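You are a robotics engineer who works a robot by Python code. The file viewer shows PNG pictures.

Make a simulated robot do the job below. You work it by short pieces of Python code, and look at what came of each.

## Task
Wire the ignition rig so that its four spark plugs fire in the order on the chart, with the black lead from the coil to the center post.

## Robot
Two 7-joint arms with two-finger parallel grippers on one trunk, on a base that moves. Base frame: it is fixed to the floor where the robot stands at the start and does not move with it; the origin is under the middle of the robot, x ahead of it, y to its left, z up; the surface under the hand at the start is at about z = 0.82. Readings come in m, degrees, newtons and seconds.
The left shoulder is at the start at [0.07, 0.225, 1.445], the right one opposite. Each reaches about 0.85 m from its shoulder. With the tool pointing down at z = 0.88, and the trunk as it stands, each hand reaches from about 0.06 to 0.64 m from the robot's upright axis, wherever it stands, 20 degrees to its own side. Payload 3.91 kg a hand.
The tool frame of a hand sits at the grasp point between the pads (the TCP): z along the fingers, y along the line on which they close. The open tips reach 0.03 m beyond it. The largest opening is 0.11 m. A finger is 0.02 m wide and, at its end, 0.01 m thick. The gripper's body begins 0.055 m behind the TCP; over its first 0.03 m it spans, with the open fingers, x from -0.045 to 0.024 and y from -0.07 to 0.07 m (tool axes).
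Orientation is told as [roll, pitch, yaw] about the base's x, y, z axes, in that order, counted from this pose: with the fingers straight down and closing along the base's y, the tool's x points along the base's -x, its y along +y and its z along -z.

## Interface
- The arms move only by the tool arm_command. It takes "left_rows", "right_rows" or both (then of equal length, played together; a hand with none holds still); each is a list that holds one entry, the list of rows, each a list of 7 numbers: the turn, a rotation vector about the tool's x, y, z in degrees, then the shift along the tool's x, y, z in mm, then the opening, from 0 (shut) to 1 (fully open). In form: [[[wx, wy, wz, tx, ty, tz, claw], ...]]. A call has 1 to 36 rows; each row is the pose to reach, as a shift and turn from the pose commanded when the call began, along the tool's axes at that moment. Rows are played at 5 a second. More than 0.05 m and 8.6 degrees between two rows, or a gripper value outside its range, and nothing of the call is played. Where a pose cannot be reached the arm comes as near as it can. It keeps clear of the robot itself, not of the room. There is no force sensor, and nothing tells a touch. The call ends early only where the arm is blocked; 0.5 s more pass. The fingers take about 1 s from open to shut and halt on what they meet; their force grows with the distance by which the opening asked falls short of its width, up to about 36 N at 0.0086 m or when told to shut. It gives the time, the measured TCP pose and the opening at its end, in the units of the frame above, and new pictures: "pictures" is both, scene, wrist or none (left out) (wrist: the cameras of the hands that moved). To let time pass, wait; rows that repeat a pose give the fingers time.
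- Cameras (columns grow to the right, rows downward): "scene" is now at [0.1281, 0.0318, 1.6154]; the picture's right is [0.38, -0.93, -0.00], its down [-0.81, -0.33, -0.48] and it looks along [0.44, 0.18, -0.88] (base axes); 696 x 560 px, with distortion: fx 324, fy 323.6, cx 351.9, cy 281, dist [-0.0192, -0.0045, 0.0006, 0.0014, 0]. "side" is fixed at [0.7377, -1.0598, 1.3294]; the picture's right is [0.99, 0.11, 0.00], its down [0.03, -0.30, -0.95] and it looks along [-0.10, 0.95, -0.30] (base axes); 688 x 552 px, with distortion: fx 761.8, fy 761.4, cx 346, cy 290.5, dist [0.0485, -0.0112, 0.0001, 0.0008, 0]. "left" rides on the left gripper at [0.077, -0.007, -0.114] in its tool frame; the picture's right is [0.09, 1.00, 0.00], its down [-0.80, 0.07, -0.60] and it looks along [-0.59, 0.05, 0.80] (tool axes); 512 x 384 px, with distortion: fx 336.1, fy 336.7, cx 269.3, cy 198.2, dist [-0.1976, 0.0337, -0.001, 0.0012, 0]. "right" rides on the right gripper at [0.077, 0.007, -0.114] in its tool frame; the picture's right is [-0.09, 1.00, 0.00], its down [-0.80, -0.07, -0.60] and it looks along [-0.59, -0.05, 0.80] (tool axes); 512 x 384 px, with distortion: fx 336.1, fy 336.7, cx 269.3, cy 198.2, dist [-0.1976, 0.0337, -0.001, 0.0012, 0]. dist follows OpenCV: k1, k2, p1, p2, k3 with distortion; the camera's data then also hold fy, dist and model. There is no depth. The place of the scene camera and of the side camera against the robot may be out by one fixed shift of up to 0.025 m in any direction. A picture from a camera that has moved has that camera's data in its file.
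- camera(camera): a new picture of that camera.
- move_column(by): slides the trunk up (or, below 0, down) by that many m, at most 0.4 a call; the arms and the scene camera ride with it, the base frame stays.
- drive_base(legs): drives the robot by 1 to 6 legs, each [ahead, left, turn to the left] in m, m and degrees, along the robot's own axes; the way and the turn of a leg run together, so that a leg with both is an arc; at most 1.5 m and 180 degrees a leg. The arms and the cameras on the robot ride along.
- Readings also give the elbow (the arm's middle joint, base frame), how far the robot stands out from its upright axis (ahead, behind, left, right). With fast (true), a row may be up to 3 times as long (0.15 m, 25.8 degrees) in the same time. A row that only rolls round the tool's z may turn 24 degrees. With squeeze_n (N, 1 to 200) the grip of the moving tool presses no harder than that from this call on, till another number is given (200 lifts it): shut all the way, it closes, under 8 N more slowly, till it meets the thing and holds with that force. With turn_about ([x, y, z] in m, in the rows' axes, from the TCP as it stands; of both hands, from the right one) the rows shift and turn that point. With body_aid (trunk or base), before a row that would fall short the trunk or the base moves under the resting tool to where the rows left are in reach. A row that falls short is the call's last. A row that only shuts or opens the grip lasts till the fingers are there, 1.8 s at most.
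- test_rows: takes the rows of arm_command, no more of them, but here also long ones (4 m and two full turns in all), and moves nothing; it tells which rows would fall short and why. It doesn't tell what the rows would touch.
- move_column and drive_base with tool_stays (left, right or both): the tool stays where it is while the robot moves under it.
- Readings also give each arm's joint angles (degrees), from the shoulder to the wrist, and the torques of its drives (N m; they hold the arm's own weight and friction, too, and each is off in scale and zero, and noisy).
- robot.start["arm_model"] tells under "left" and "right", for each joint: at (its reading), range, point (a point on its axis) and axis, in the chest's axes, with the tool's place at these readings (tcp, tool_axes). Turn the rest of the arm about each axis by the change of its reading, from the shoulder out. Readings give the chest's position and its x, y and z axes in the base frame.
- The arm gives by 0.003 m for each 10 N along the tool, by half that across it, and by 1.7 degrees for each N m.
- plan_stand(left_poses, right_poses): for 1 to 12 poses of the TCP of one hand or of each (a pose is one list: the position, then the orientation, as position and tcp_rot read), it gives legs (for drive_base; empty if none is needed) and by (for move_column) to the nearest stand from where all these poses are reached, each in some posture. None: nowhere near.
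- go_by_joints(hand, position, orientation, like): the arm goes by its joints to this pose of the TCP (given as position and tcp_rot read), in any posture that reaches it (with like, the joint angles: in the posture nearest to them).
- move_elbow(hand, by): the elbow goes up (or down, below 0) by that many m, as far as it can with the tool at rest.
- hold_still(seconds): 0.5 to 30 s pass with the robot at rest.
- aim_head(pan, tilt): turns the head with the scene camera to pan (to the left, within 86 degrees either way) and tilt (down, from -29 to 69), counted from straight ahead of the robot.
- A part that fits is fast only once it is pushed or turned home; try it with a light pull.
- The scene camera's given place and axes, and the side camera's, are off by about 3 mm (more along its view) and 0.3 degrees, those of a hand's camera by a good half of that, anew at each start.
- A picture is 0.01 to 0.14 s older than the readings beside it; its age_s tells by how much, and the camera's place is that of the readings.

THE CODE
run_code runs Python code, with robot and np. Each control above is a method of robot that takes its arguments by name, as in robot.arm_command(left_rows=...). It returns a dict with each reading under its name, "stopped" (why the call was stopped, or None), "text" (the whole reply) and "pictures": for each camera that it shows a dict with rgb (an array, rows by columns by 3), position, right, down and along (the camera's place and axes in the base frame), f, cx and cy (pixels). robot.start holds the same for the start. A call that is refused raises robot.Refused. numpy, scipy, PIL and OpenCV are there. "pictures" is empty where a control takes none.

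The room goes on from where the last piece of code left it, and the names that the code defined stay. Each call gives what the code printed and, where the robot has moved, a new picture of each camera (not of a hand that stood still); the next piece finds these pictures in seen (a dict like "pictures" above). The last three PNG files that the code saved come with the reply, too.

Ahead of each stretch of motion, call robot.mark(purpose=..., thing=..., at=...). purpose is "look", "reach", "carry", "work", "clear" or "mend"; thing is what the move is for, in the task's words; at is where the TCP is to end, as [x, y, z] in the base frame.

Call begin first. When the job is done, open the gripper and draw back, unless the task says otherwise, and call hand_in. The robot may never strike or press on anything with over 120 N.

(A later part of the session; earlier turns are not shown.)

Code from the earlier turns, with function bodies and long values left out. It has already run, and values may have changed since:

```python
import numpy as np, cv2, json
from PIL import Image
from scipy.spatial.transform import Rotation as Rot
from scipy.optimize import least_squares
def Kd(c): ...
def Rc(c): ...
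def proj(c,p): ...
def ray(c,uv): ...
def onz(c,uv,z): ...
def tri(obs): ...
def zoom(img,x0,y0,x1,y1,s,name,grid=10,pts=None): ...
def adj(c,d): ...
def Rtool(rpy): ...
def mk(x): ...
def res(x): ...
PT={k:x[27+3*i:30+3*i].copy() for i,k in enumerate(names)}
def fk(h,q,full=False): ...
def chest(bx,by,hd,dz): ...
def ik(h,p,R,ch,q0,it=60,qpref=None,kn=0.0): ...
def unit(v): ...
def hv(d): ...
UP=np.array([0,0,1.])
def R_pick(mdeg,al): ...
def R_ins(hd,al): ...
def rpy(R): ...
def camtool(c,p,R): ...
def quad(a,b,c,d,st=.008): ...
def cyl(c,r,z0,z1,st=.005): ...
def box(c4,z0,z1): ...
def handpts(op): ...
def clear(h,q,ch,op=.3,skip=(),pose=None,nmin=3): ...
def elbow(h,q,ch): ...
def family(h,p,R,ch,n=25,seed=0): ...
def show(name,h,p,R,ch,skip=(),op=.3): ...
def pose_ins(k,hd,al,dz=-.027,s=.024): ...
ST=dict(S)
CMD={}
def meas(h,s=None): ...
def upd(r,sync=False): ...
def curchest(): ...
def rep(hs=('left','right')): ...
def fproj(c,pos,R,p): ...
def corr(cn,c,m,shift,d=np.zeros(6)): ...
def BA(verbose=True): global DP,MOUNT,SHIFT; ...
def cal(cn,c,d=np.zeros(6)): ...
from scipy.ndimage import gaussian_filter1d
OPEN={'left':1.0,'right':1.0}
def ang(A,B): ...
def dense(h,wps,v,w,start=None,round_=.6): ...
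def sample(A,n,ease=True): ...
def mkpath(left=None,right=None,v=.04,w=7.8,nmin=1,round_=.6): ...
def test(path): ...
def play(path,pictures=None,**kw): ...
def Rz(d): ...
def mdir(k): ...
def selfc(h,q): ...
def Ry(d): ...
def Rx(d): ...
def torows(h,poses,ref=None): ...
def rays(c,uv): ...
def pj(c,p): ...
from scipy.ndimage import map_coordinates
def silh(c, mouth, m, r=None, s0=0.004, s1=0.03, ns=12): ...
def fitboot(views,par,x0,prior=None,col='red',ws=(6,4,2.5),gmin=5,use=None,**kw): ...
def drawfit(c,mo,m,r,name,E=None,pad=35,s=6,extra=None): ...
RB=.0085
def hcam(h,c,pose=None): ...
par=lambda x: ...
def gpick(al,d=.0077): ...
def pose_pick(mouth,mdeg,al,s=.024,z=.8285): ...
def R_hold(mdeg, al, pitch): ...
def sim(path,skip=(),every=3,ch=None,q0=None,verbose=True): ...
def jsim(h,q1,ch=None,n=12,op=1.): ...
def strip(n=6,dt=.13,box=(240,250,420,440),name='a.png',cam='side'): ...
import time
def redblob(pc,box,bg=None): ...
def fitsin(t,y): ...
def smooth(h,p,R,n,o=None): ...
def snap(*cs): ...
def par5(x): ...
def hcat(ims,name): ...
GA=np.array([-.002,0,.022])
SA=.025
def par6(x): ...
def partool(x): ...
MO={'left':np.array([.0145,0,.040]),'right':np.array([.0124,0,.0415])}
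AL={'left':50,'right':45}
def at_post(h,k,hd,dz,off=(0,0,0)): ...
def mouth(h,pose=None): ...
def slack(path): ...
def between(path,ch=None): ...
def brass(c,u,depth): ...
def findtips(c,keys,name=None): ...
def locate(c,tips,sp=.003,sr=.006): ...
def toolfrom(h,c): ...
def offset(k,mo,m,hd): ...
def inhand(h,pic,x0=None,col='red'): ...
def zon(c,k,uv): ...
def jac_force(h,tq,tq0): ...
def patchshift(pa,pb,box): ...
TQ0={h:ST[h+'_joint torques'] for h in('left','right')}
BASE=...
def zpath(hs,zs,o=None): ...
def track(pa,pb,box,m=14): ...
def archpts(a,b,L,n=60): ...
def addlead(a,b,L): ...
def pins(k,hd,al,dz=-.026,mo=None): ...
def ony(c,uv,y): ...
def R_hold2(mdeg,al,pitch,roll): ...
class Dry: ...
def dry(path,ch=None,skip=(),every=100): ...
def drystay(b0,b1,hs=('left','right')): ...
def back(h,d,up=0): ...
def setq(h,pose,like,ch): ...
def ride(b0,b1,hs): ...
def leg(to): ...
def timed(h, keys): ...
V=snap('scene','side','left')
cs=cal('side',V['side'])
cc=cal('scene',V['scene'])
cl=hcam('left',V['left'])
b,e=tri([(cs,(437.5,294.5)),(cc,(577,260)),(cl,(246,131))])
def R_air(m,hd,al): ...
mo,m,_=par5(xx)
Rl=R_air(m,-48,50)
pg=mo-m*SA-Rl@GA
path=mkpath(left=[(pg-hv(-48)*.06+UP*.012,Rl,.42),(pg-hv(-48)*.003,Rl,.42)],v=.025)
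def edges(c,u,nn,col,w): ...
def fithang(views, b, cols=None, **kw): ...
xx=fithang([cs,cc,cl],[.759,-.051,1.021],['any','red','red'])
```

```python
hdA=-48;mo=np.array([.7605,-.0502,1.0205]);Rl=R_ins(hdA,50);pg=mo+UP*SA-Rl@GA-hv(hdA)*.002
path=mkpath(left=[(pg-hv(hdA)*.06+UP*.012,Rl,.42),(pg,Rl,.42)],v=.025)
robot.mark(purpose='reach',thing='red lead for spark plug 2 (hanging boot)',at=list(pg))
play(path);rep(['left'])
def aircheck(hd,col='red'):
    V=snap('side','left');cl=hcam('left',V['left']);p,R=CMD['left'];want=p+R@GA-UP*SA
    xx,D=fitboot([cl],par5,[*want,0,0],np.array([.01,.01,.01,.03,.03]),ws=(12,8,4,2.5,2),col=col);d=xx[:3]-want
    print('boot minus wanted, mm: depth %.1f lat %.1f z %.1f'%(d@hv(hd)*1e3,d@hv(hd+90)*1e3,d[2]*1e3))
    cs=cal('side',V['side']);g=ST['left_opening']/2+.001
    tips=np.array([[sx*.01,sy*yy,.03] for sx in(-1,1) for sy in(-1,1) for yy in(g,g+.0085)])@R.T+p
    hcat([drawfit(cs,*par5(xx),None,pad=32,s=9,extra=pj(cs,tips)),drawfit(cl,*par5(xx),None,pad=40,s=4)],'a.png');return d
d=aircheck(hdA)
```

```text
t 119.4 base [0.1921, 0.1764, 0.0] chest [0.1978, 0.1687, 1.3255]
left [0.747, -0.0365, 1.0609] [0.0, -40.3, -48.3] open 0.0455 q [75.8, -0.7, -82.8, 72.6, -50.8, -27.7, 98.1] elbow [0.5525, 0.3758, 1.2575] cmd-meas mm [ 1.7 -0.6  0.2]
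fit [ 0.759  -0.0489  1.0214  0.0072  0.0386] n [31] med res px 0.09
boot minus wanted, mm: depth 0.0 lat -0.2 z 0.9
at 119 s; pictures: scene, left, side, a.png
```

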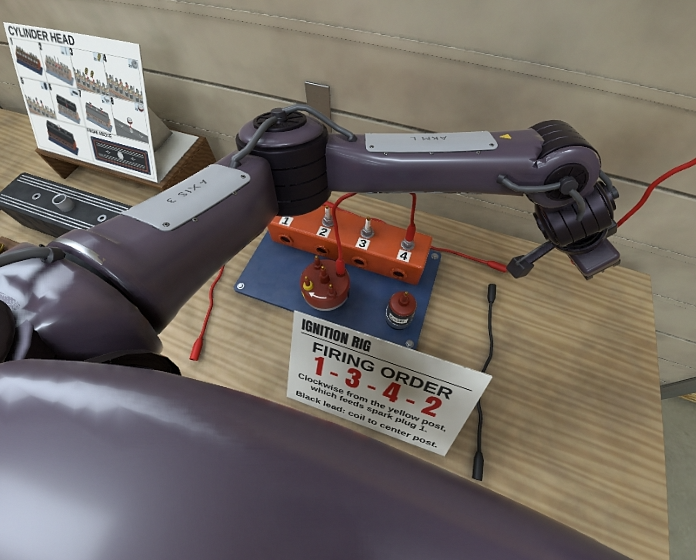

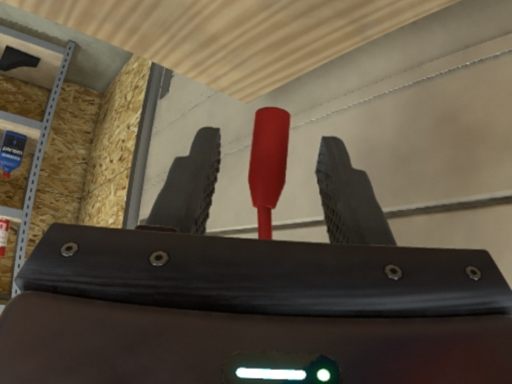

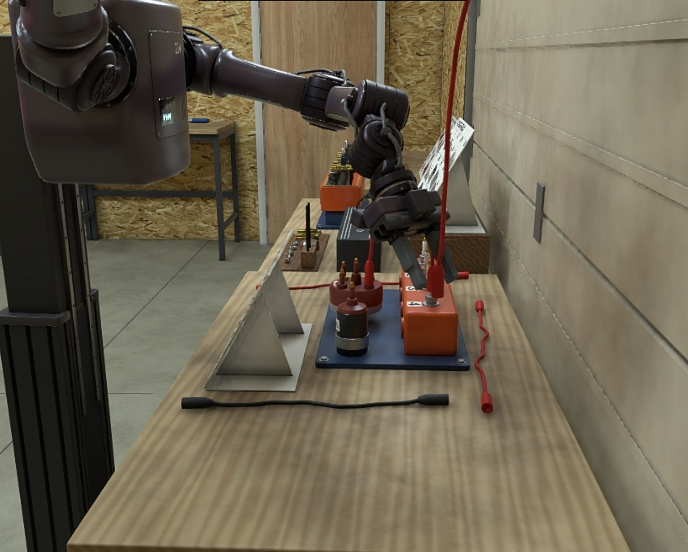

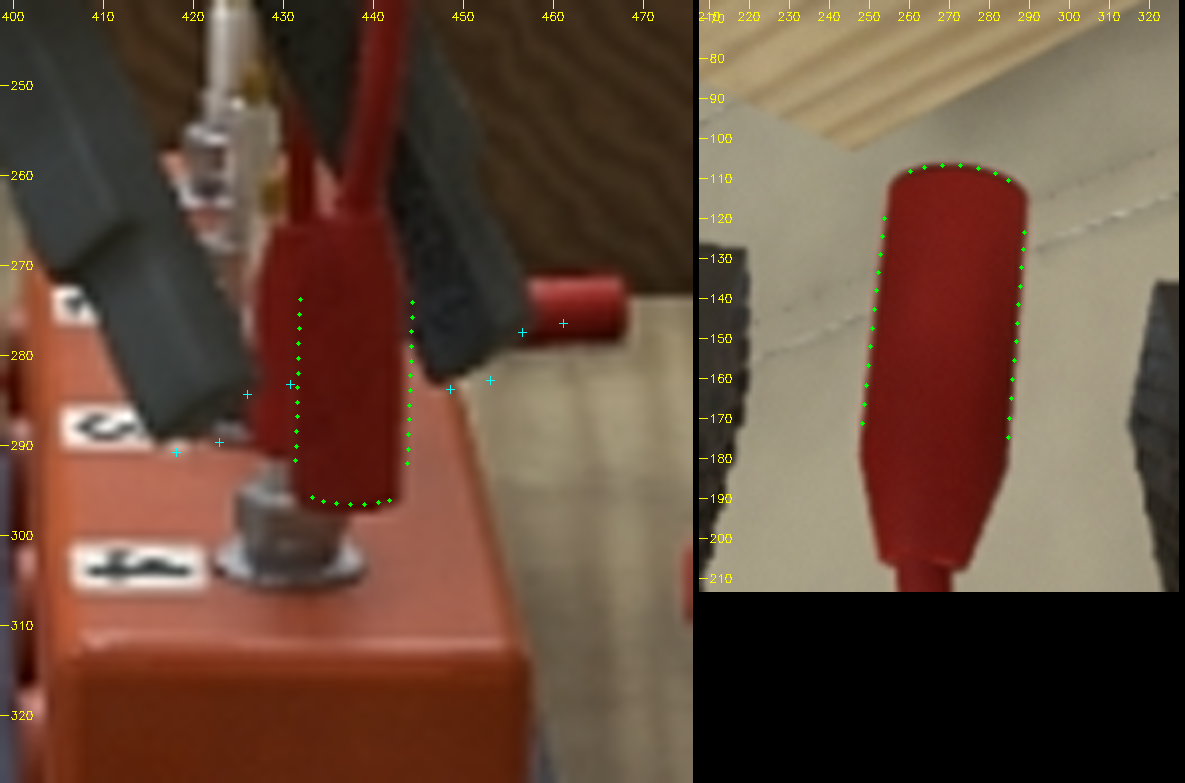

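```python
play({'left':[(pg,Rl,0.)]});rep(['left'])
Vg=snap('left','right');MO['left']=np.array([.0137,0,.0405]);xl=inhand('left',Vg['left']);xr=inhand('right',Vg['right'])
def unbias(x):  # the outline fit reads about 1 mm too near
    mo=np.array(x[:3]);return mo+unit(mo-np.array([.077,0,-.114]))*.001
MO['left']=unbias(xl)*[1,0,1];MO['right']=unbias(xr)*[1,0,1];print(MO)
hl=at_post('left','p2',-103,.02);hr=at_post('right','NR',85,.02)
pathB=mkpath(left=[(np.array([.735,.08,1.17]),R_ins(-56,50)),(np.array([.73,.28,1.26]),R_ins(-76,50)),(np.array([.742,.45,1.17]),R_ins(-97,50)),hl],
             right=[(np.array([.71,-.08,1.34]),R_hold2(-100,48,45,50)),(np.array([.595,.15,1.17]),R_ins(80,48)),(hr[0]+[0,-.015,.05],hr[1]),hr],v=.032,w=6.5)
print(len(pathB['left']));sim(pathB,every=3);between(pathB);slack(pathB);test(pathB)
```

```text
t 122.9 base [0.1921, 0.1765, 0.0] chest [0.1978, 0.1687, 1.3255]
left [0.7471, -0.0364, 1.0607] [0.1, -40.0, -48.2] open 0.0159 q [75.8, -0.8, -82.7, 72.3, -51.1, -27.6, 98.1] elbow [0.5525, 0.3758, 1.2575] cmd-meas mm [ 1.6 -0.7  0.4]
fit [ 0.0129 -0.0003  0.0402 49.8459  0.0084] n [23] med res px 0.1
fit [ 0.0112  0.0002  0.045  47.9558 -0.0016] n [23] med res px 0.07
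{'left': array([ 0.0125, -0.    ,  0.0412]), 'right': array([0.0109, 0.    , 0.0459])}
28
l 0 [ 0.748 -0.03   1.067] [ 76.   0. -82.  73. -52. -27.  98.] e0.000 [0.55 0.38 1.26] [('a:wFR', 0.097), ('a:chart', 0.183)]
l 3 [0.741 0.027 1.121] [ 80.  12. -77.  85. -60. -22.  99.] e0.000 [0.55 0.43 1.28] [('a:wFR', 0.119), ('h:wFR', 0.124)]
l 6 [0.735 0.089 1.173] [ 83.  22. -71.  94. -67. -13.  97.] e0.000 [0.54 0.49 1.3 ] [('h:wFR', 0.084), ('a:wFR', 0.139)]
l 9 [0.733 0.162 1.207] [ 84.  34. -66.  98. -71.  -1.  88.] e0.000 [0.52 0.54 1.31] [('h:wFR', 0.077), ('a:wFR', 0.144)]
l 12 [0.731 0.236 1.24 ] [ 87.  43. -63.  96. -77.  12.  76.] e0.000 [0.49 0.58 1.32] [('h:wFR', 0.085), ('a:wFR', 0.182)]
l 15 [0.732 0.31  1.244] [ 89.  49. -64.  90. -82.  24.  58.] e0.000 [0.47 0.61 1.33] [('h:wFR', 0.064), ('a:wFR', 0.214)]
l 18 [0.737 0.381 1.206] [ 96.  54. -82.  80. -82.  36.  36.] e0.000 [0.45 0.62 1.35] [('h:wFR', 0.074), ('a:wall', 0.187)]
l 21 [0.742 0.445 1.163] [ 105.   50. -106.   66.  -82.   50.   13.] e0.000 [0.46 0.61 1.38] [('h:wFR', 0.115), ('a:wall', 0.161)]
l 24 [0.745 0.449 1.085] [  98.   47. -110.   61.  -76.   51.    6.] e0.000 [0.48 0.6  1.35] [('h:p2', 0.088), ('h:wFR', 0.119)]
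l 27 [0.747 0.449 1.024] [  91.   42. -113.   55.  -71.   53.    2.] e0.000 [0.5  0.58 1.32] [('h:p2', 0.027), ('h:p1', 0.082)]
left worst ('h:p2', 0.027, 27) self 0.092
r 0 [ 0.787 -0.166  1.446] [ 150.   43. -121.  100.  -82.  -24.   52.] e0.000 [ 0.39 -0.25  1.52] [('a:wall', 0.316), ('a:chart', 0.352)]
r 3 [ 0.759 -0.135  1.407] [ 157.   33. -131.  102.  -82.   -5.   75.] e0.000 [ 0.38 -0.21  1.56] [('a:wall', 0.32), ('a:chart', 0.352)]
r 6 [ 0.73  -0.102  1.367] [ 157.   30. -132.  103.  -82.   10.   93.] e0.000 [ 0.38 -0.2   1.56] [('a:wall', 0.324), ('a:chart', 0.352)]
r 9 [ 0.699 -0.058  1.324] [ 155.   35. -127.  110.  -79.   18.  106.] e0.000 [ 0.38 -0.22  1.55] [('a:wall', 0.339), ('a:chart', 0.352)]
r 12 [0.665 0.009 1.274] [ 150.   45. -122.  121.  -66.   19.  108.] e0.000 [ 0.39 -0.26  1.51] [('a:chart', 0.352), ('a:wall', 0.364)]
r 15 [0.632 0.077 1.224] [ 140.   50. -120.  128.  -50.   17.  106.] e0.000 [ 0.4  -0.28  1.48] [('a:chart', 0.329), ('a:wFR', 0.338)]
r 18 [0.599 0.144 1.174] [ 127.   50. -121.  129.  -33.   14.   98.] e0.000 [ 0.44 -0.28  1.44] [('h:wFR', 0.149), ('a:chart', 0.259)]
r 21 [0.588 0.22  1.119] [ 115.   34. -120.  123.  -24.    4.   99.] e0.000 [ 0.5  -0.21  1.43] [('h:wFR', 0.103), ('h:chart', 0.117)]
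r 24 [0.58  0.296 1.063] [ 105.   18. -119.  113.  -20.   -2.   99.] e0.000 [ 0.55 -0.13  1.39] [('h:wFR', 0.053), ('h:chart', 0.077)]
r 27 [0.578 0.328 1.002] [  97.   10. -123.  104.  -16.   -5.   95.] e0.000 [ 0.56 -0.09  1.35] [('h:chart', 0.028), ('h:NR', 0.03)]
right worst ('h:chart', 0.028, 27) self 0.082
arm to arm [0.21 0.19 0.17 0.17 0.17 0.18 0.19 0.2  0.21 0.22 0.22 0.2  0.17 0.15]
neck distance [0.38 0.35 0.33 0.3  0.28 0.26 0.24 0.24 0.23 0.22 0.21 0.2  0.2  0.21 0.21 0.22 0.23 0.23 0.24 0.25 0.25 0.24 0.23 0.21 0.2  0.19 0.19 0.18]
TEST every row is in reach
at 125 s; pictures: scene, left, side
```

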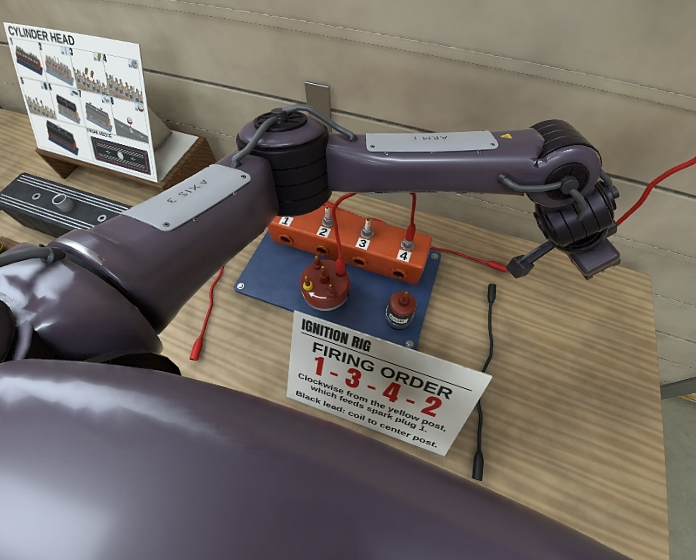

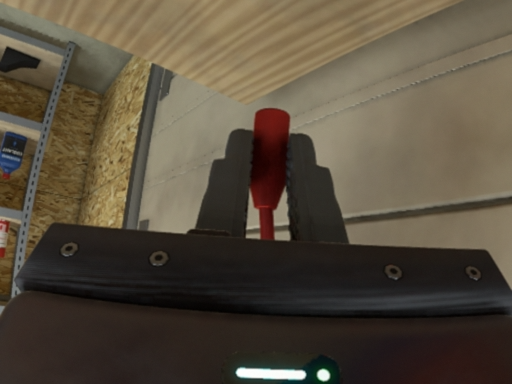

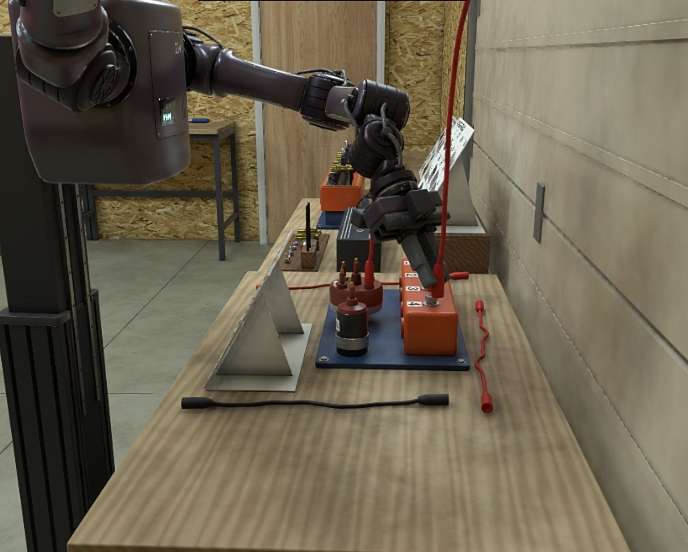

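```python
MO['right']=np.array([.0121,0,.0422]);MO['left']=np.array([.0131,0,.0406])
hl=at_post('left','p2',-103,.02);hr=at_post('right','NR',86,.02)
pathB=mkpath(left=[(np.array([.735,.08,1.17]),R_ins(-56,50)),(np.array([.73,.28,1.26]),R_ins(-76,50)),(np.array([.742,.45,1.17]),R_ins(-97,50)),hl],
             right=[(np.array([.71,-.08,1.34]),R_hold2(-100,48,45,50)),(np.array([.595,.17,1.19]),R_ins(80,48)),(hr[0]+[0,-.005,.10],hr[1]),hr],v=.032,w=6.5)
sim(pathB,verbose=False);between(pathB)
if 'every row' in test(pathB):
    robot.mark(purpose='carry',thing='red lead to spark plug 2 and to the cap post for spark plug 2',at=list(hl[0]))
    play(pathB);rep()
```

```text
left worst ('h:p2', 0.027, 28) self 0.092
right worst ('h:NR', 0.027, 28) self 0.082
arm to arm [0.21 0.19 0.17 0.17 0.17 0.18 0.18 0.18 0.18 0.19 0.19 0.18 0.15 0.15 0.15]
TEST every row is in reach
t 134.4 base [0.1921, 0.1765, 0.0] chest [0.1976, 0.1727, 1.3236]
left [0.7462, 0.4497, 1.0239] [0.4, -40.1, -103.4] open 0.0158 q [96.5, 44.8, -120.3, 62.8, -60.7, 55.1, 11.2] elbow [0.4851, 0.5978, 1.3378] cmd-meas mm [ 0.5 -1.4  0.4]
right [0.5798, 0.3308, 1.0014] [-0.4, -42.2, 85.9] open 0.0152 q [97.9, 10.5, -123.0, 105.3, -15.5, -5.3, 94.6] elbow [0.5554, -0.09, 1.3504] cmd-meas mm [-1.   0.4 -0.8]
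at 134 s; pictures: scene, right, left, side
```

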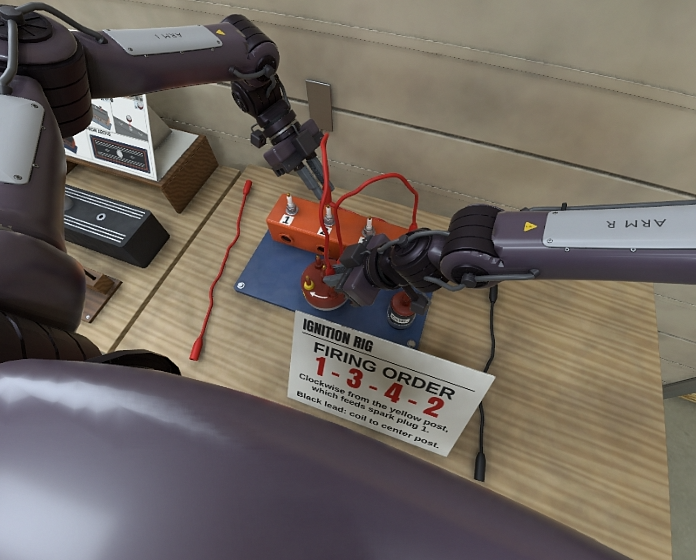

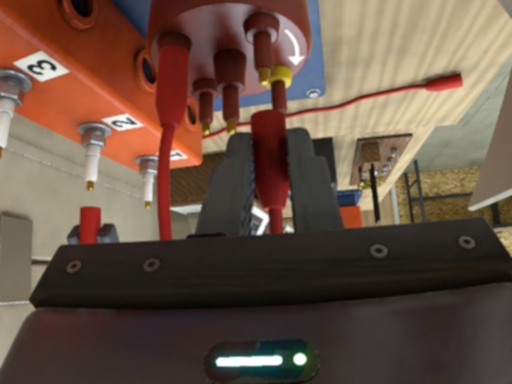

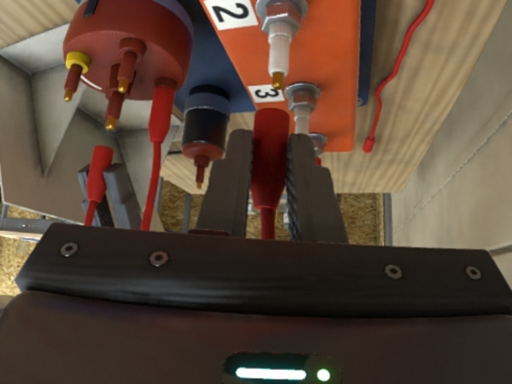

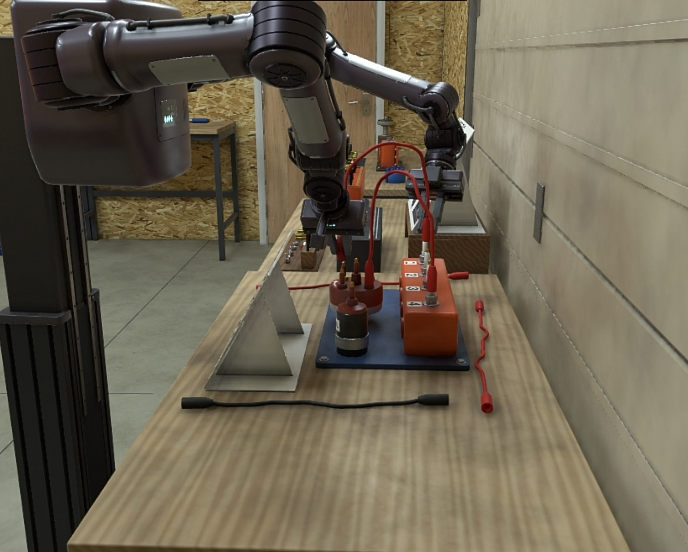

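```python
V=dict(seen);cl=hcam('left',V['left']);cr=hcam('right',V['right'])
tl=findtips(cl,['p2','Y','FL','C','NR','coil']);tr=findtips(cr,['NR','C','FL','p1','p2','p3'])
zoom(V['left']['rgb'],50,40,310,220,5,'a.png',pts=np.array(list(tl.values())))
zoom(V['right']['rgb'],0,40,310,245,4,'b.png',pts=np.array(list(tr.values())));
```

```text
p2 [274.5  80.7] [277.7  80.6] area 1.6
  Y [66.2 94.9] [68.5 94.4] area 1.11
  FL [120.8  85.3] [122.2  85.2] area 1.28
  C [109.3 123.3] [110.4 123. ] area 1.72
  NR [107.  123.7] [110.4 123. ] area 2.24
  coil [197.3 185.7] [198.7 184.7] area 1.31
  NR [264.4  81.6] [274.7  74.8] area 5.79
  C [230.6 133. ] [230.7 125.5] area 1.37
  FL [204.7 133.1] [204.9 127. ] area 1.29
  p1 [146.1 208.2] [146.9 203.9] area 0.36
  p2 [ 88.5 189.8] [ 89.7 185. ] area 0.67
at 134 s; pictures: a.png, b.png
```

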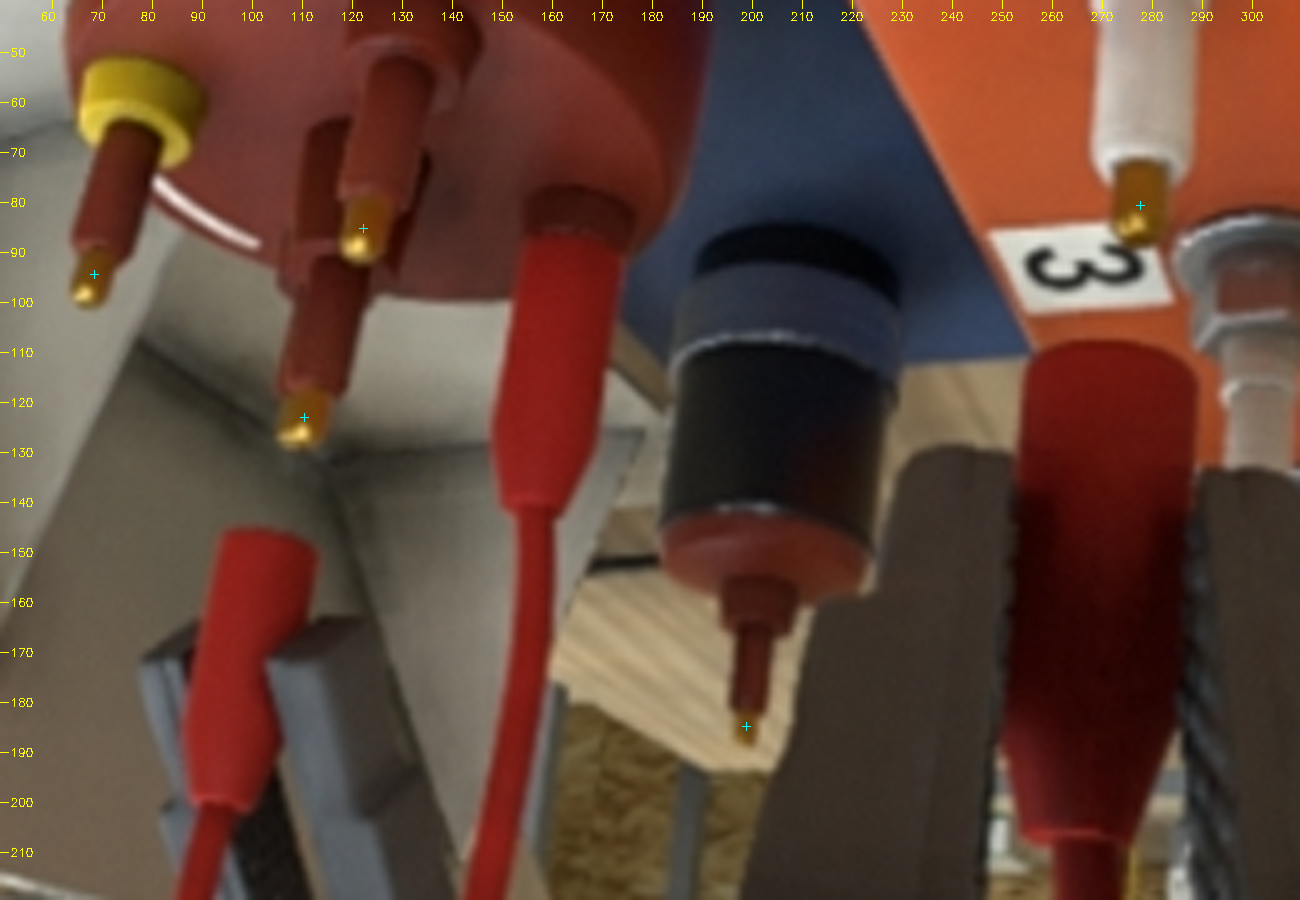

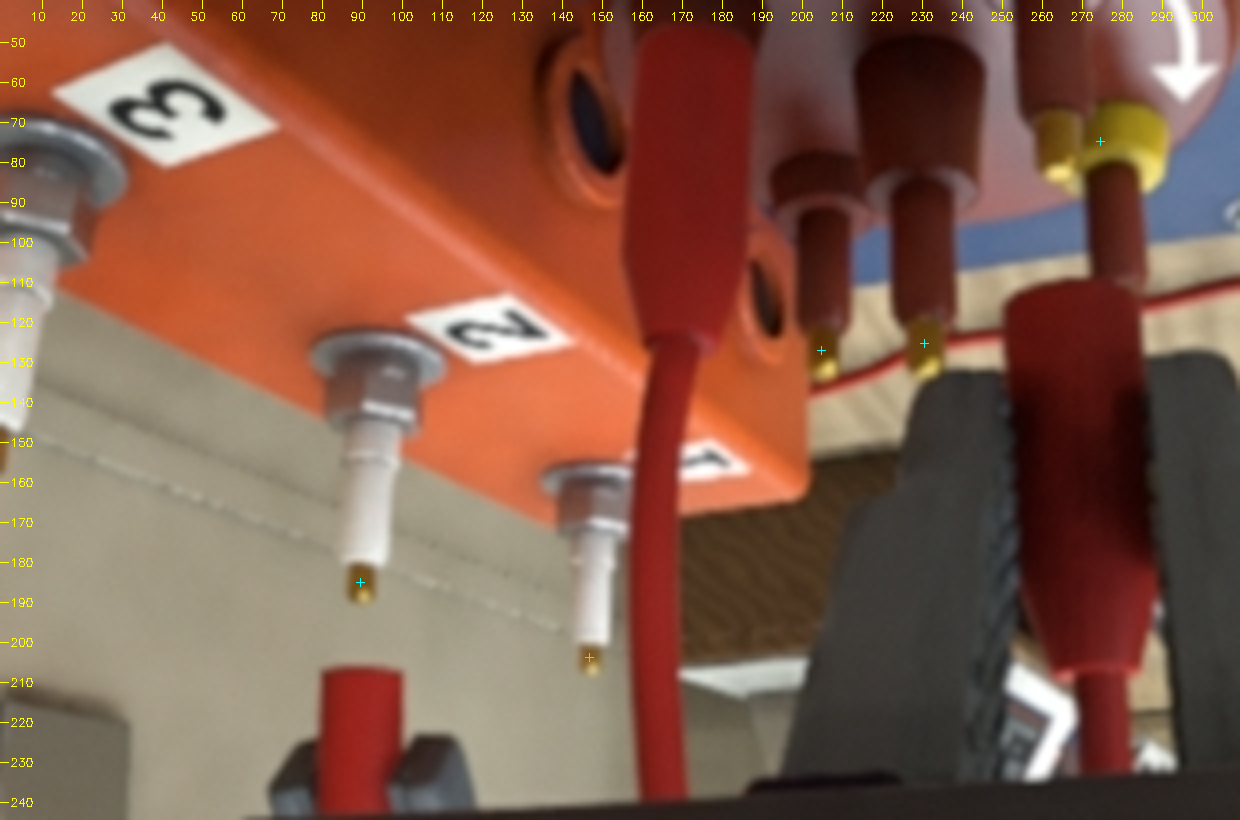

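```python
tl.pop('NR');tr['NR']=np.array([264.0,76.3]);tr['p1']=np.array([146.9,204.3])
cl2=locate(cl,tl);cr2=locate(cr,tr)
def hover(h,own,other,xh,k,hd,cols='red',name=None,**kw):
    # own camera gives the line of sight to the boot (from the fit made against a plain background), the other camera its depth
    p,R=toolfrom(h,own);mo,m,_=partool(xh);mo0=p+R@mo;m=R@m;los=unit(mo0-own['position'])
    offset(k,p+R@(MO[h]+[0,xh[1],0]),m,hd)
    if other is None: return p+R@(MO[h]+[0,xh[1],0])-PT[k]
    par=lambda x:(mo0+los*x[0]+UP*x[1],unit(m+hv(hd)*x[2]),RB)
    x,D=fitboot([other],par,[0,0,0],np.array([.003,.002,.03]),col=cols,ws=(4,3,2),**{**dict(s0=.002,s1=.010,ns=8),**kw})
    d=offset(k,mo0+los*x[0],par(x)[1],hd);IM[h]=drawfit(other,*par(x),None,pad=25,s=6);return d
IM={}
dL=hover('left',cl2,cr2,xl,'p2',-103);dR=hover('right',cr2,cl2,np.array([.0128,.0005,.041,48,0]),'NR',86)
hcat([IM['left'],IM['right']],'a.png')
```

```text
locate [-1.2  0.4 -0.7] [-0.24  0.04 -0.05] sd [0.7 0.9 0.9] {'p2': [-0.3, 0.1], 'Y': [-0.8, 0.1], 'FL': [0.4, -0.2], 'C': [0.5, -0.1], 'coil': [-0.0, 0.2]}
locate [-0.2 -1.3  4.5] [ 0.09  0.1  -0.06] sd [0.7 1.3 1.2] {'NR': [-0.0, -1.3], 'C': [0.0, 1.0], 'FL': [0.1, 0.5], 'p1': [-0.1, -0.1], 'p2': [0.0, -0.1]}
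p2 mouth-tip mm: xyz [-1.7  0.2 20. ] depth 0.2 lat -1.7 tilt deg depth 0.1 lat 0.5
fit [-0.0001 -0.0002 -0.0002] n [23] med res px 0.2
p2 mouth-tip mm: xyz [-1.7  0.3 20.4] depth 0.1 lat -1.7 tilt deg depth 0.1 lat 0.5
NR mouth-tip mm: xyz [-0.6 -1.2 24.8] depth -1.2 lat 0.6 tilt deg depth 0.1 lat 0.1
fit [ 0.0016 -0.0007 -0.0022] n [23] med res px 0.1
NR mouth-tip mm: xyz [-0.6 -1.1 24.5] depth -1.1 lat 0.5 tilt deg depth -0.0 lat 0.1
at 134 s; pictures: a.png
```

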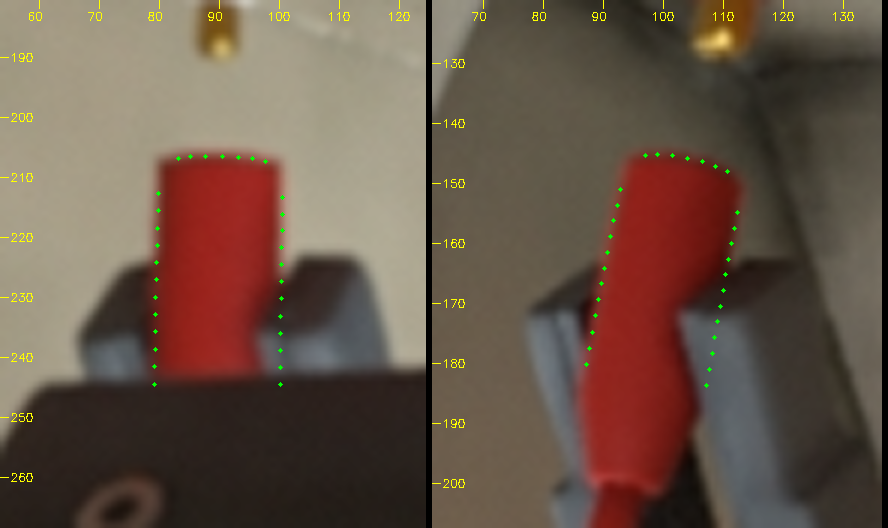

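```python
def setbase(**ds):
    for h,d in ds.items(): BASE[h]=(CMD[h][0]-d,CMD[h][1]);TQ0[h]=ST[h+'_joint torques'];Z0[h]=ST[h+'_position'][2]-d[2]
Z0={}
def status(hs=('left','right')):
    for h in hs: print(h,'mouth z by readings %.1f mm'%((ST[h+'_position'][2]-Z0[h])*1e3),'force',np.round(jac_force(h,ST[h+'_joint torques'],TQ0[h]),1),'open',ST[h+'_opening'])
setbase(left=dL,right=dR)
robot.mark(purpose='work',thing='push the red lead boots onto spark plug 2 and its cap post',at=list(BASE['left'][0]-UP*.026))
play(zpath(['left','right'],[.015,.009,.004,-.001,-.007,-.013,-.019,-.024,-.028,-.031,-.034]));status()
Vb=snap('left','right')
hcat([zoom(Vb['left']['rgb'],70,60,320,230,4,None),zoom(Vb['right']['rgb'],60,60,310,240,4,None)],'a.png')
```

```text
left mouth z by readings -25.2 mm force [ 1.8  5.8 15.9] open 0.0158
right mouth z by readings -24.8 mm force [ 0.  -7.3 22.2] open 0.0152
at 137 s; pictures: scene, right, left, side
```

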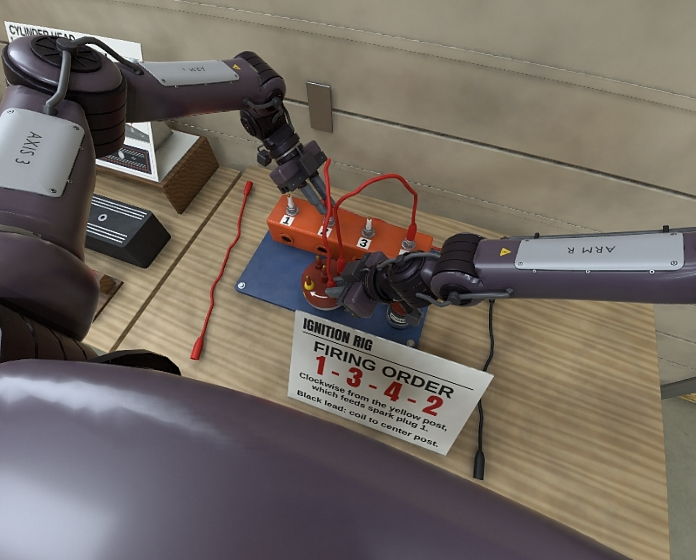

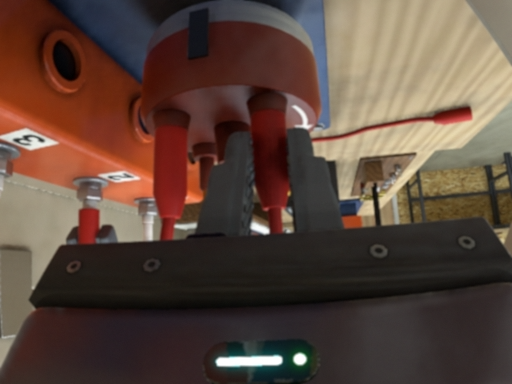

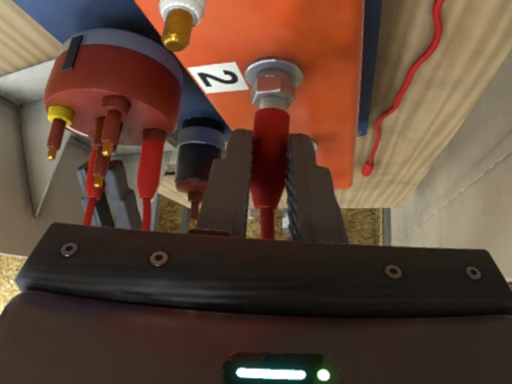

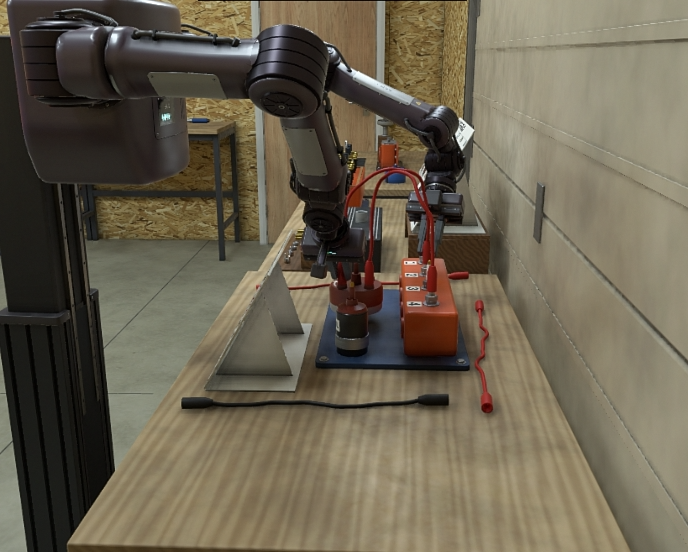

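```python
robot.mark(purpose='work',thing='light pull on the seated red lead boots',at=list(BASE['left'][0]-UP*.021))
play(zpath(['left','right'],[-.029,-.024,-.021]));status()
Vd=snap('left','right')
print('L hex',track(Vb['left'],Vd['left'],(245,58,303,100)),'R collar',track(Vb['right'],Vd['right'],(245,85,312,128)))
hcat([zoom(v['left']['rgb'],230,50,320,150,5,None) for v in(Vb,Vd)]+[zoom(v['right']['rgb'],230,70,320,170,5,None) for v in(Vb,Vd)],'a.png')
```

```text
left mouth z by readings -24.9 mm force [  3.4  -1.2 -14.3] open 0.0158
right mouth z by readings -24.3 mm force [-0.3 -1.8 -4.9] open 0.0152
L hex (0.4, 0.2, 0.99) R collar (-0.2, 0.0, 0.99)
at 138 s; pictures: scene, side, a.png
```

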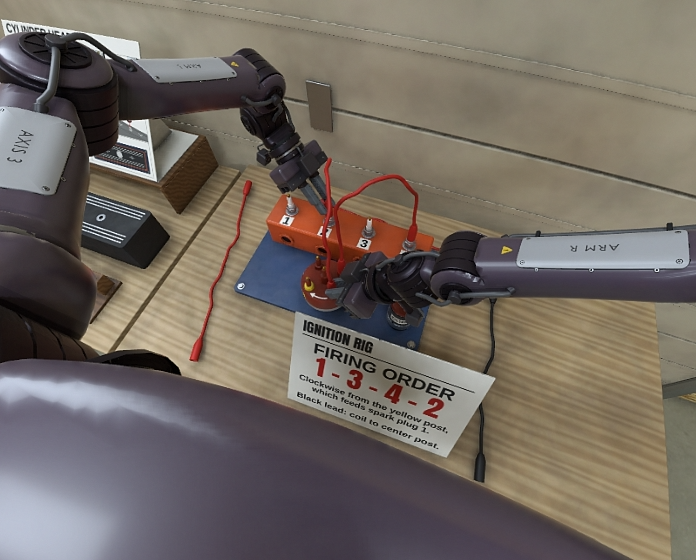

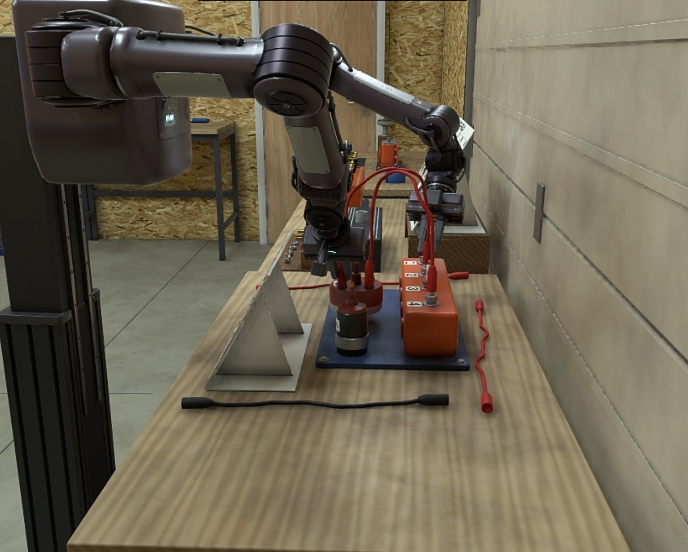

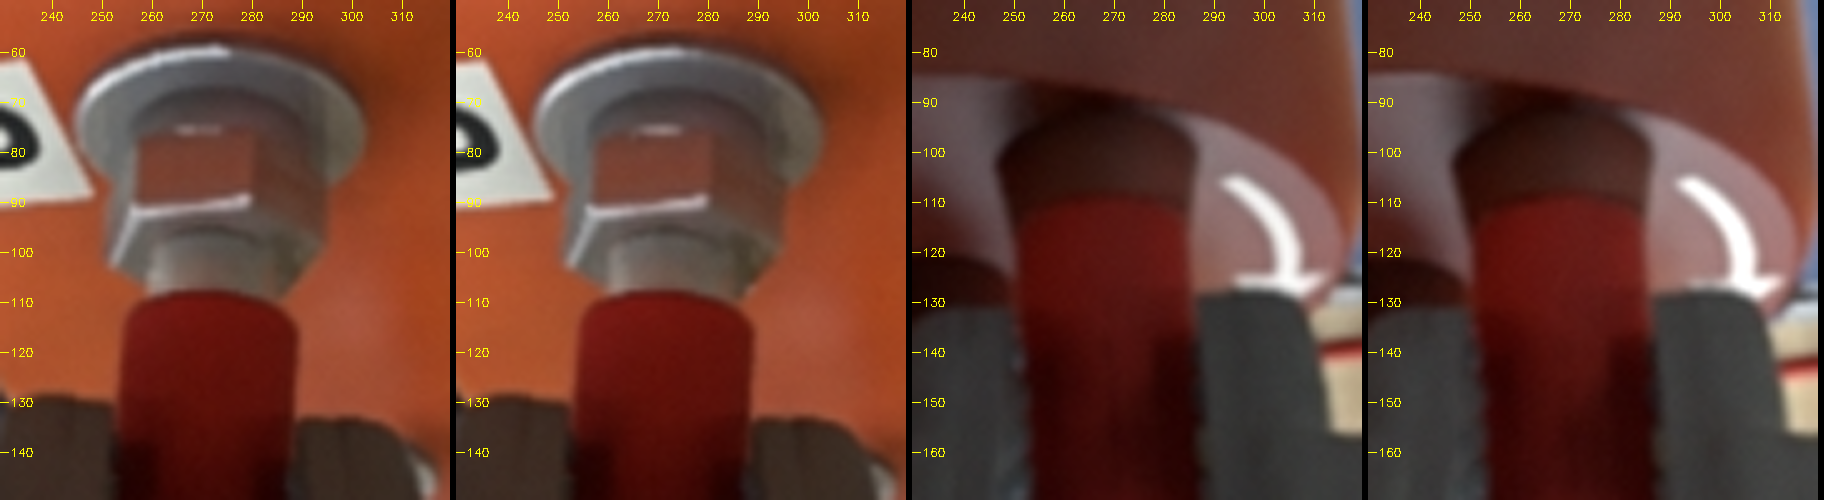

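```python
addlead('NR','p2',.43)
pK,RK=pose_pick(PT['Kf_m'],7.3,45)
def release(oL=.3,oR=.26):
    p=zpath(['left','right'],[-.025]);p['left']+=zpath(['left'],[-.025],oL)['left'];p['right']+=zpath(['right'],[-.025],oR)['right'];return p
with Dry():
    dry(release(),skip=('NR','p2','cap','wNR'))
    pathA=mkpath(left=[back('left',.06),(np.array([.745,.51,1.14]),R_ins(-90,50),.42)],
                right=[back('right',.06),(np.array([.62,.17,1.10]),R_hold(-80,45,65),.3),(np.array([.71,.05,1.0]),R_hold(-30,45,25),.38),(pK+[-.010,0,.055],RK,.38)],v=.034)
    dry(pathA,skip=('NR','p2'),every=3);between(pathA);test({'right':pathA['right']})
    dry(mkpath(right=[(pK,RK,.3)]),skip=('table',))
    pathL={'right':timed('right',[(3,pK+[-.01,-.003,.06],RK),(11,[.72,-.06,1.10],R_hold2(0,45,0,20)),(21,[.705,-.07,1.175],R_hold2(-5,45,0,25)),(36,[.80,-.12,1.36],R_hold2(-20,45,0,30))]),
           'left':timed('left',[(10,[.72,.46,1.25],R_ins(-75,50)),(22,[.68,.27,1.25],R_ins(-55,50)),(36,[.63,.10,1.15],R_ins(-48,50))])}
    dry(pathL,skip=('table',),every=5);between(pathL)
    Ra=R_ins(-50,50);dry(mkpath(left=[(np.array([.67,-.06,1.06]),Ra,.42)]))
    AL['right']=45;MO['right']=np.array([.0124,0,.0415]);OPEN['left']=OPEN['right']=.15
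    hl=at_post('left','C',-88,.02);hr=at_post('right','coil',95,.02)
    pathB=mkpath(left=[(np.array([.63,.08,1.16]),R_ins(-56,50)),(np.array([.585,.28,1.23]),R_ins(-72,50)),(np.array([.595,.42,1.19]),R_ins(-85,50)),(hl[0]+[0,.01,.05],hl[1]),hl],
             right=[(np.array([.71,-.06,1.30]),R_hold2(-55,45,45,20)),(np.array([.62,.13,1.20]),R_ins(95,45)),hr],v=.032,w=6.5)
    dry(pathB,every=3);between(pathB);slack(pathB)
    for hd in(-70,-80,-88,-100): print(hd,clear('left',None,curchest(),.22,('C',),at_post('left','C',hd,-.025),5))
```

```text
022] [  96.   41. -126.   53.  -61.   62.    7.] e0.000 [0.5  0.58 1.34] [('h:wNR', 0.027), ('h:p1', 0.056)]
l 9 [0.755 0.489 1.045] [  99.   43. -126.   55.  -63.   62.    7.] e0.000 [0.49 0.59 1.35] [('h:wNR', 0.035), ('h:p1', 0.066)]
l 12 [0.752 0.495 1.07 ] [ 102.   46. -125.   58.  -66.   60.    9.] e0.000 [0.48 0.6  1.36] [('h:wNR', 0.041), ('h:p1', 0.083)]
l 15 [0.75  0.501 1.096] [ 106.   49. -123.   61.  -68.   58.   11.] e0.000 [0.47 0.62 1.37] [('h:wNR', 0.049), ('h:p1', 0.105)]
l 18 [0.747 0.506 1.121] [ 109.   52. -121.   64.  -71.   57.   14.] e0.000 [0.45 0.62 1.38] [('h:wNR', 0.057), ('h:p1', 0.128)]
l 21 [0.745 0.51  1.14 ] [ 111.   54. -120.   66.  -73.   56.   16.] e0.000 [0.44 0.63 1.38] [('h:wNR', 0.064), ('h:p1', 0.146)]
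left worst ('h:wNR', 0.016, 0) self 0.123
r 0 [0.579 0.325 0.96 ] [  92.   10. -126.  101.  -12.   -6.   89.] e0.000 [ 0.56 -0.08  1.32] [('h:FR', 0.017), ('h:wNR', 0.019)]
r 3 [0.59  0.255 1.027] [ 107.   20. -125.  111.  -22.    4.   91.] e0.000 [ 0.54 -0.14  1.4 ] [('h:chart', 0.056), ('h:coil', 0.064)]
r 6 [0.617 0.181 1.088] [ 123.   22. -127.  112.  -34.   23.   85.] e0.000 [ 0.51 -0.15  1.47] [('h:wFR', 0.092), ('h:coil', 0.099)]
r 9 [0.649 0.132 1.068] [ 127.   14. -135.  107.  -38.   25.   66.] e0.000 [ 0.51 -0.11  1.49] [('h:wFR', 0.099), ('h:coil', 0.102)]
r 12 [0.682 0.087 1.031] [ 127.    6. -144.  104.  -38.   17.   48.] e0.000 [ 0.52 -0.07  1.49] [('h:wFR', 0.111), ('h:block', 0.12)]
r 15 [0.711 0.049 0.992] [ 119.    7. -145.  103.  -45.   -2.   27.] e0.000 [ 0.54 -0.08  1.45] [('h:block', 0.128), ('h:coil', 0.13)]
r 18 [0.725 0.034 0.942] [ 107.   17. -145.  105.  -36.  -31.   -1.] e0.000 [ 0.55 -0.13  1.39] [('a:chart', 0.085), ('h:table', 0.09)]
r 21 [0.734 0.024 0.904] [  95.   30. -145.  103.   -9.  -43.  -42.] e0.000 [ 0.53 -0.19  1.33] [('a:chart', 0.053), ('h:table', 0.056)]
right worst ('h:FR', 0.017, 0) self 0.066
arm to arm [0.16 0.19 0.23 0.28 0.31 0.32 0.33 0.34 0.34 0.34 0.34]
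TEST every row is in reach
r 0 [0.739 0.024 0.877] [  90.   28. -145.   97.   -6.  -43.  -44.] e0.000 [ 0.54 -0.18  1.31] [('a:chart', 0.055), ('h:coilb', 0.112)]
r 1 [0.744 0.024 0.849] [  86.   26. -145.   92.   -3.  -42.  -45.] e0.000 [ 0.54 -0.17  1.29] [('a:chart', 0.063), ('a:table', 0.108)]
right worst ('a:chart', 0.055, 0) self 0.069
right max step 0.031 3.7
left max step 0.019 2.0
r 0 [0.742 0.023 0.86 ] [  87.   27. -145.   94.   -4.  -42.  -45.] e0.000 [ 0.54 -0.18  1.3 ] [('a:chart', 0.059), ('h:chart', 0.11)]
r 5 [ 0.728 -0.006  0.986] [ 108.   45. -144.  115.  -13.  -38.  -44.] e0.000 [ 0.48 -0.26  1.38] [('a:chart', 0.105), ('h:chart', 0.113)]
r 10 [ 0.72 -0.06  1.1 ] [ 129.   71. -145.  125.  -25.  -22.  -42.] e0.000 [ 0.36 -0.33  1.38] [('a:chart', 0.219), ('a:table', 0.351)]
r 15 [ 0.71  -0.065  1.141] [ 136.   77. -142.  129.  -34.  -19.  -37.] e0.000 [ 0.33 -0.34  1.37] [('a:chart', 0.25), ('a:wFR', 0.375)]
r 20 [ 0.705 -0.07   1.175] [ 142.   80. -139.  131.  -42.  -18.  -31.] e0.000 [ 0.32 -0.34  1.37] [('a:chart', 0.277), ('a:wall', 0.388)]
r 25 [ 0.73  -0.086  1.243] [ 148.   75. -134.  126.  -50.  -11.  -20.] e0.000 [ 0.33 -0.34  1.4 ] [('a:chart', 0.342), ('a:wall', 0.368)]
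r 30 [ 0.775 -0.109  1.322] [ 150.   65. -129.  112.  -54.   -3.  -14.] e0.000 [ 0.35 -0.32  1.44] [('a:wall', 0.327), ('a:chart', 0.349)]
r 35 [ 0.8  -0.12  1.36] [ 150.   59. -128.  104.  -56.    1.  -12.] e0.000 [ 0.36 -0.3   1.46] [('a:wall', 0.305), ('a:chart', 0.349)]
right worst ('a:chart', 0.054, 1) self 0.068
l 0 [0.745 0.509 1.143] [ 111.   54. -120.   66.  -73.   55.   16.] e0.000 [0.44 0.63 1.38] [('h:wNR', 0.064), ('h:p2', 0.142)]
l 5 [0.733 0.488 1.211] [ 118.   61. -112.   77.  -76.   49.   31.] e0.000 [0.41 0.65 1.39] [('h:wNR', 0.075), ('a:wall', 0.198)]
l 10 [0.717 0.451 1.25 ] [ 120.   67. -104.   92.  -72.   40.   53.] e0.000 [0.38 0.67 1.39] [('h:wNR', 0.081), ('h:wFR', 0.136)]
l 15 [0.701 0.374 1.25 ] [118.  68. -98. 109. -63.  28.  79.] e0.000 [0.38 0.67 1.38] [('h:wFR', 0.082), ('h:wNR', 0.085)]
l 20 [0.683 0.285 1.25 ] [116.  60. -95. 119. -58.  15. 103.] e0.000 [0.41 0.65 1.4 ] [('h:wFR', 0.066), ('h:wNR', 0.132)]
l 25 [0.663 0.208 1.23 ] [114.  48. -95. 123. -56.   3. 119.] e0.000 [0.46 0.61 1.41] [('h:wFR', 0.082), ('h:wNR', 0.136)]
l 30 [0.641 0.134 1.179] [110.  33. -97. 123. -54. -11. 131.] e0.000 [0.51 0.55 1.41] [('h:wFR', 0.105), ('a:wFR', 0.172)]
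l 35 [0.63 0.1  1.15] [107.  25. -99. 120. -53. -18. 135.] e0.000 [0.53 0.51 1.4 ] [('h:wFR', 0.127), ('a:wFR', 0.174)]
left worst ('h:wNR', 0.064, 0) self 0.097
arm to arm [0.34 0.34 0.34 0.34 0.34 0.34 0.34 0.34 0.34 0.31 0.28 0.26 0.24 0.23 0.22 0.23 0.24 0.26]
l 0 [0.632 0.09  1.145] [ 106.   23. -100.  119.  -53.  -18.  135.] e0.000 [0.54 0.5  1.4 ] [('h:wFR', 0.133), ('a:wFR', 0.174)]
l 6 [ 0.67 -0.06  1.06] [  95.   -6. -106.   84.  -43.  -19.  127.] e0.000 [0.56 0.35 1.34] [('h:chart', 0.092), ('a:wNR', 0.152)]
left worst ('h:chart', 0.092, 6) self 0.108
l 0 [ 0.668 -0.052  1.066] [  96.   -4. -105.   87.  -44.  -19.  127.] e0.000 [0.56 0.36 1.35] [('h:chart', 0.097), ('a:wNR', 0.154)]
l 3 [0.647 0.022 1.119] [ 102.   11. -102.  106.  -47.  -17.  128.] e0.000 [0.56 0.44 1.38] [('h:chart', 0.14), ('a:wFR', 0.185)]
l 6 [0.625 0.101 1.167] [108.  29. -98. 121. -49.  -9. 124.] e0.000 [0.52 0.53 1.41] [('h:wFR', 0.128), ('a:wFR', 0.172)]
l 9 [0.605 0.189 1.198] [112.  51. -97. 131. -50.   4. 112.] e0.000 [0.45 0.62 1.4 ] [('h:wFR', 0.095), ('h:wNR', 0.126)]
l 12 [0.587 0.277 1.225] [117.  70. -96. 134. -55.  22.  95.] e0.000 [0.37 0.67 1.38] [('h:wFR', 0.097), ('h:wNR', 0.115)]
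l 15 [0.591 0.369 1.205] [ 117.   82. -100.  126.  -64.   33.   67.] e0.000 [0.32 0.69 1.35] [('h:wNR', 0.051), ('h:wFR', 0.08)]
l 18 [0.598 0.415 1.148] [ 112.   84. -106.  119.  -65.   35.   48.] e0.000 [0.31 0.69 1.34] [('h:wNR', 0.019), ('h:wFR', 0.071)]
l 21 [0.604 0.402 1.054] [ 101.   79. -114.  115.  -52.   28.   42.] e0.000 [0.34 0.69 1.33] [('h:wNR', 0.021), ('h:wFR', 0.031)]
l 23 [0.605 0.394 1.015] [  96.   76. -117.  112.  -45.   25.   41.] e0.000 [0.35 0.69 1.33] [('h:wNR', 0.018), ('h:wFR', 0.02)]
left worst ('h:wNR', 0.018, 23) self 0.097
r 0 [ 0.797 -0.118  1.358] [ 150.   58. -127.  104.  -57.    1.  -10.] e0.000 [ 0.36 -0.3   1.47] [('a:wall', 0.305), ('a:chart', 0.349)]
r 3 [ 0.766 -0.098  1.338] [ 149.   52. -125.  102.  -68.   11.    7.] e0.000 [ 0.38 -0.28  1.49] [('a:wall', 0.302), ('a:chart', 0.349)]
r 6 [ 0.736 -0.077  1.317] [ 146.   46. -123.   99.  -76.   23.   19.] e0.000 [ 0.4  -0.26  1.5 ] [('a:wall', 0.293), ('a:chart', 0.349)]
r 9 [ 0.704 -0.045  1.293] [ 142.   45. -120.   98.  -79.   34.   32.] e0.000 [ 0.41 -0.25  1.5 ] [('a:wall', 0.285), ('a:chart', 0.349)]
r 12 [0.668 0.029 1.253] [ 132.   50. -112.  107.  -67.   38.   52.] e0.000 [ 0.42 -0.27  1.46] [('a:wall', 0.294), ('a:chart', 0.349)]
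r 15 [0.632 0.105 1.213] [ 118.   54. -106.  115.  -50.   35.   70.] e0.000 [ 0.44 -0.28  1.41] [('a:wall', 0.31), ('a:wFR', 0.316)]
r 18 [0.619 0.148 1.141] [ 106.   51. -108.  117.  -38.   25.   72.] e0.000 [ 0.46 -0.27  1.38] [('h:wFR', 0.131), ('h:chart', 0.145)]
r 21 [0.617 0.175 1.052] [  96.   44. -113.  112.  -30.   17.   67.] e0.000 [ 0.49 -0.25  1.34] [('h:coil', 0.064), ('h:chart', 0.087)]
r 23 [0.616 0.187 1.015] [  91.   40. -115.  109.  -27.   14.   65.] e0.000 [ 0.51 -0.23  1.32] [('h:coil', 0.026), ('h:chart', 0.067)]
right worst ('h:coil', 0.026, 23) self 0.101
arm to arm [0.19 0.19 0.19 0.2  0.22 0.22 0.22 0.22 0.22 0.21 0.19 0.16]
neck distance [0.29 0.27 0.26 0.24 0.23 0.22 0.22 0.22 0.23 0.23 0.23 0.22 0.22 0.22 0.23 0.23 0.24 0.24 0.23 0.22 0.2  0.19 0.18 0.17]
-70 [('h:NR', 0.005), ('h:FL', 0.01), ('h:FR', 0.014), ('h:wNR', 0.015), ('h:Y', 0.016)]
-80 [('h:NR', 0.006), ('h:FR', 0.01), ('h:FL', 0.011), ('h:Y', 0.013), ('h:wNR', 0.016)]
-88 [('h:FR', 0.008), ('h:NR', 0.008), ('h:Y', 0.011), ('h:FL', 0.012), ('h:wFR', 0.018)]
-100 [('h:FR', 0.005), ('h:Y', 0.009), ('h:NR', 0.013), ('h:FL', 0.015), ('h:wFR', 0.016)]
at 138 s; pictures: scene, side
```

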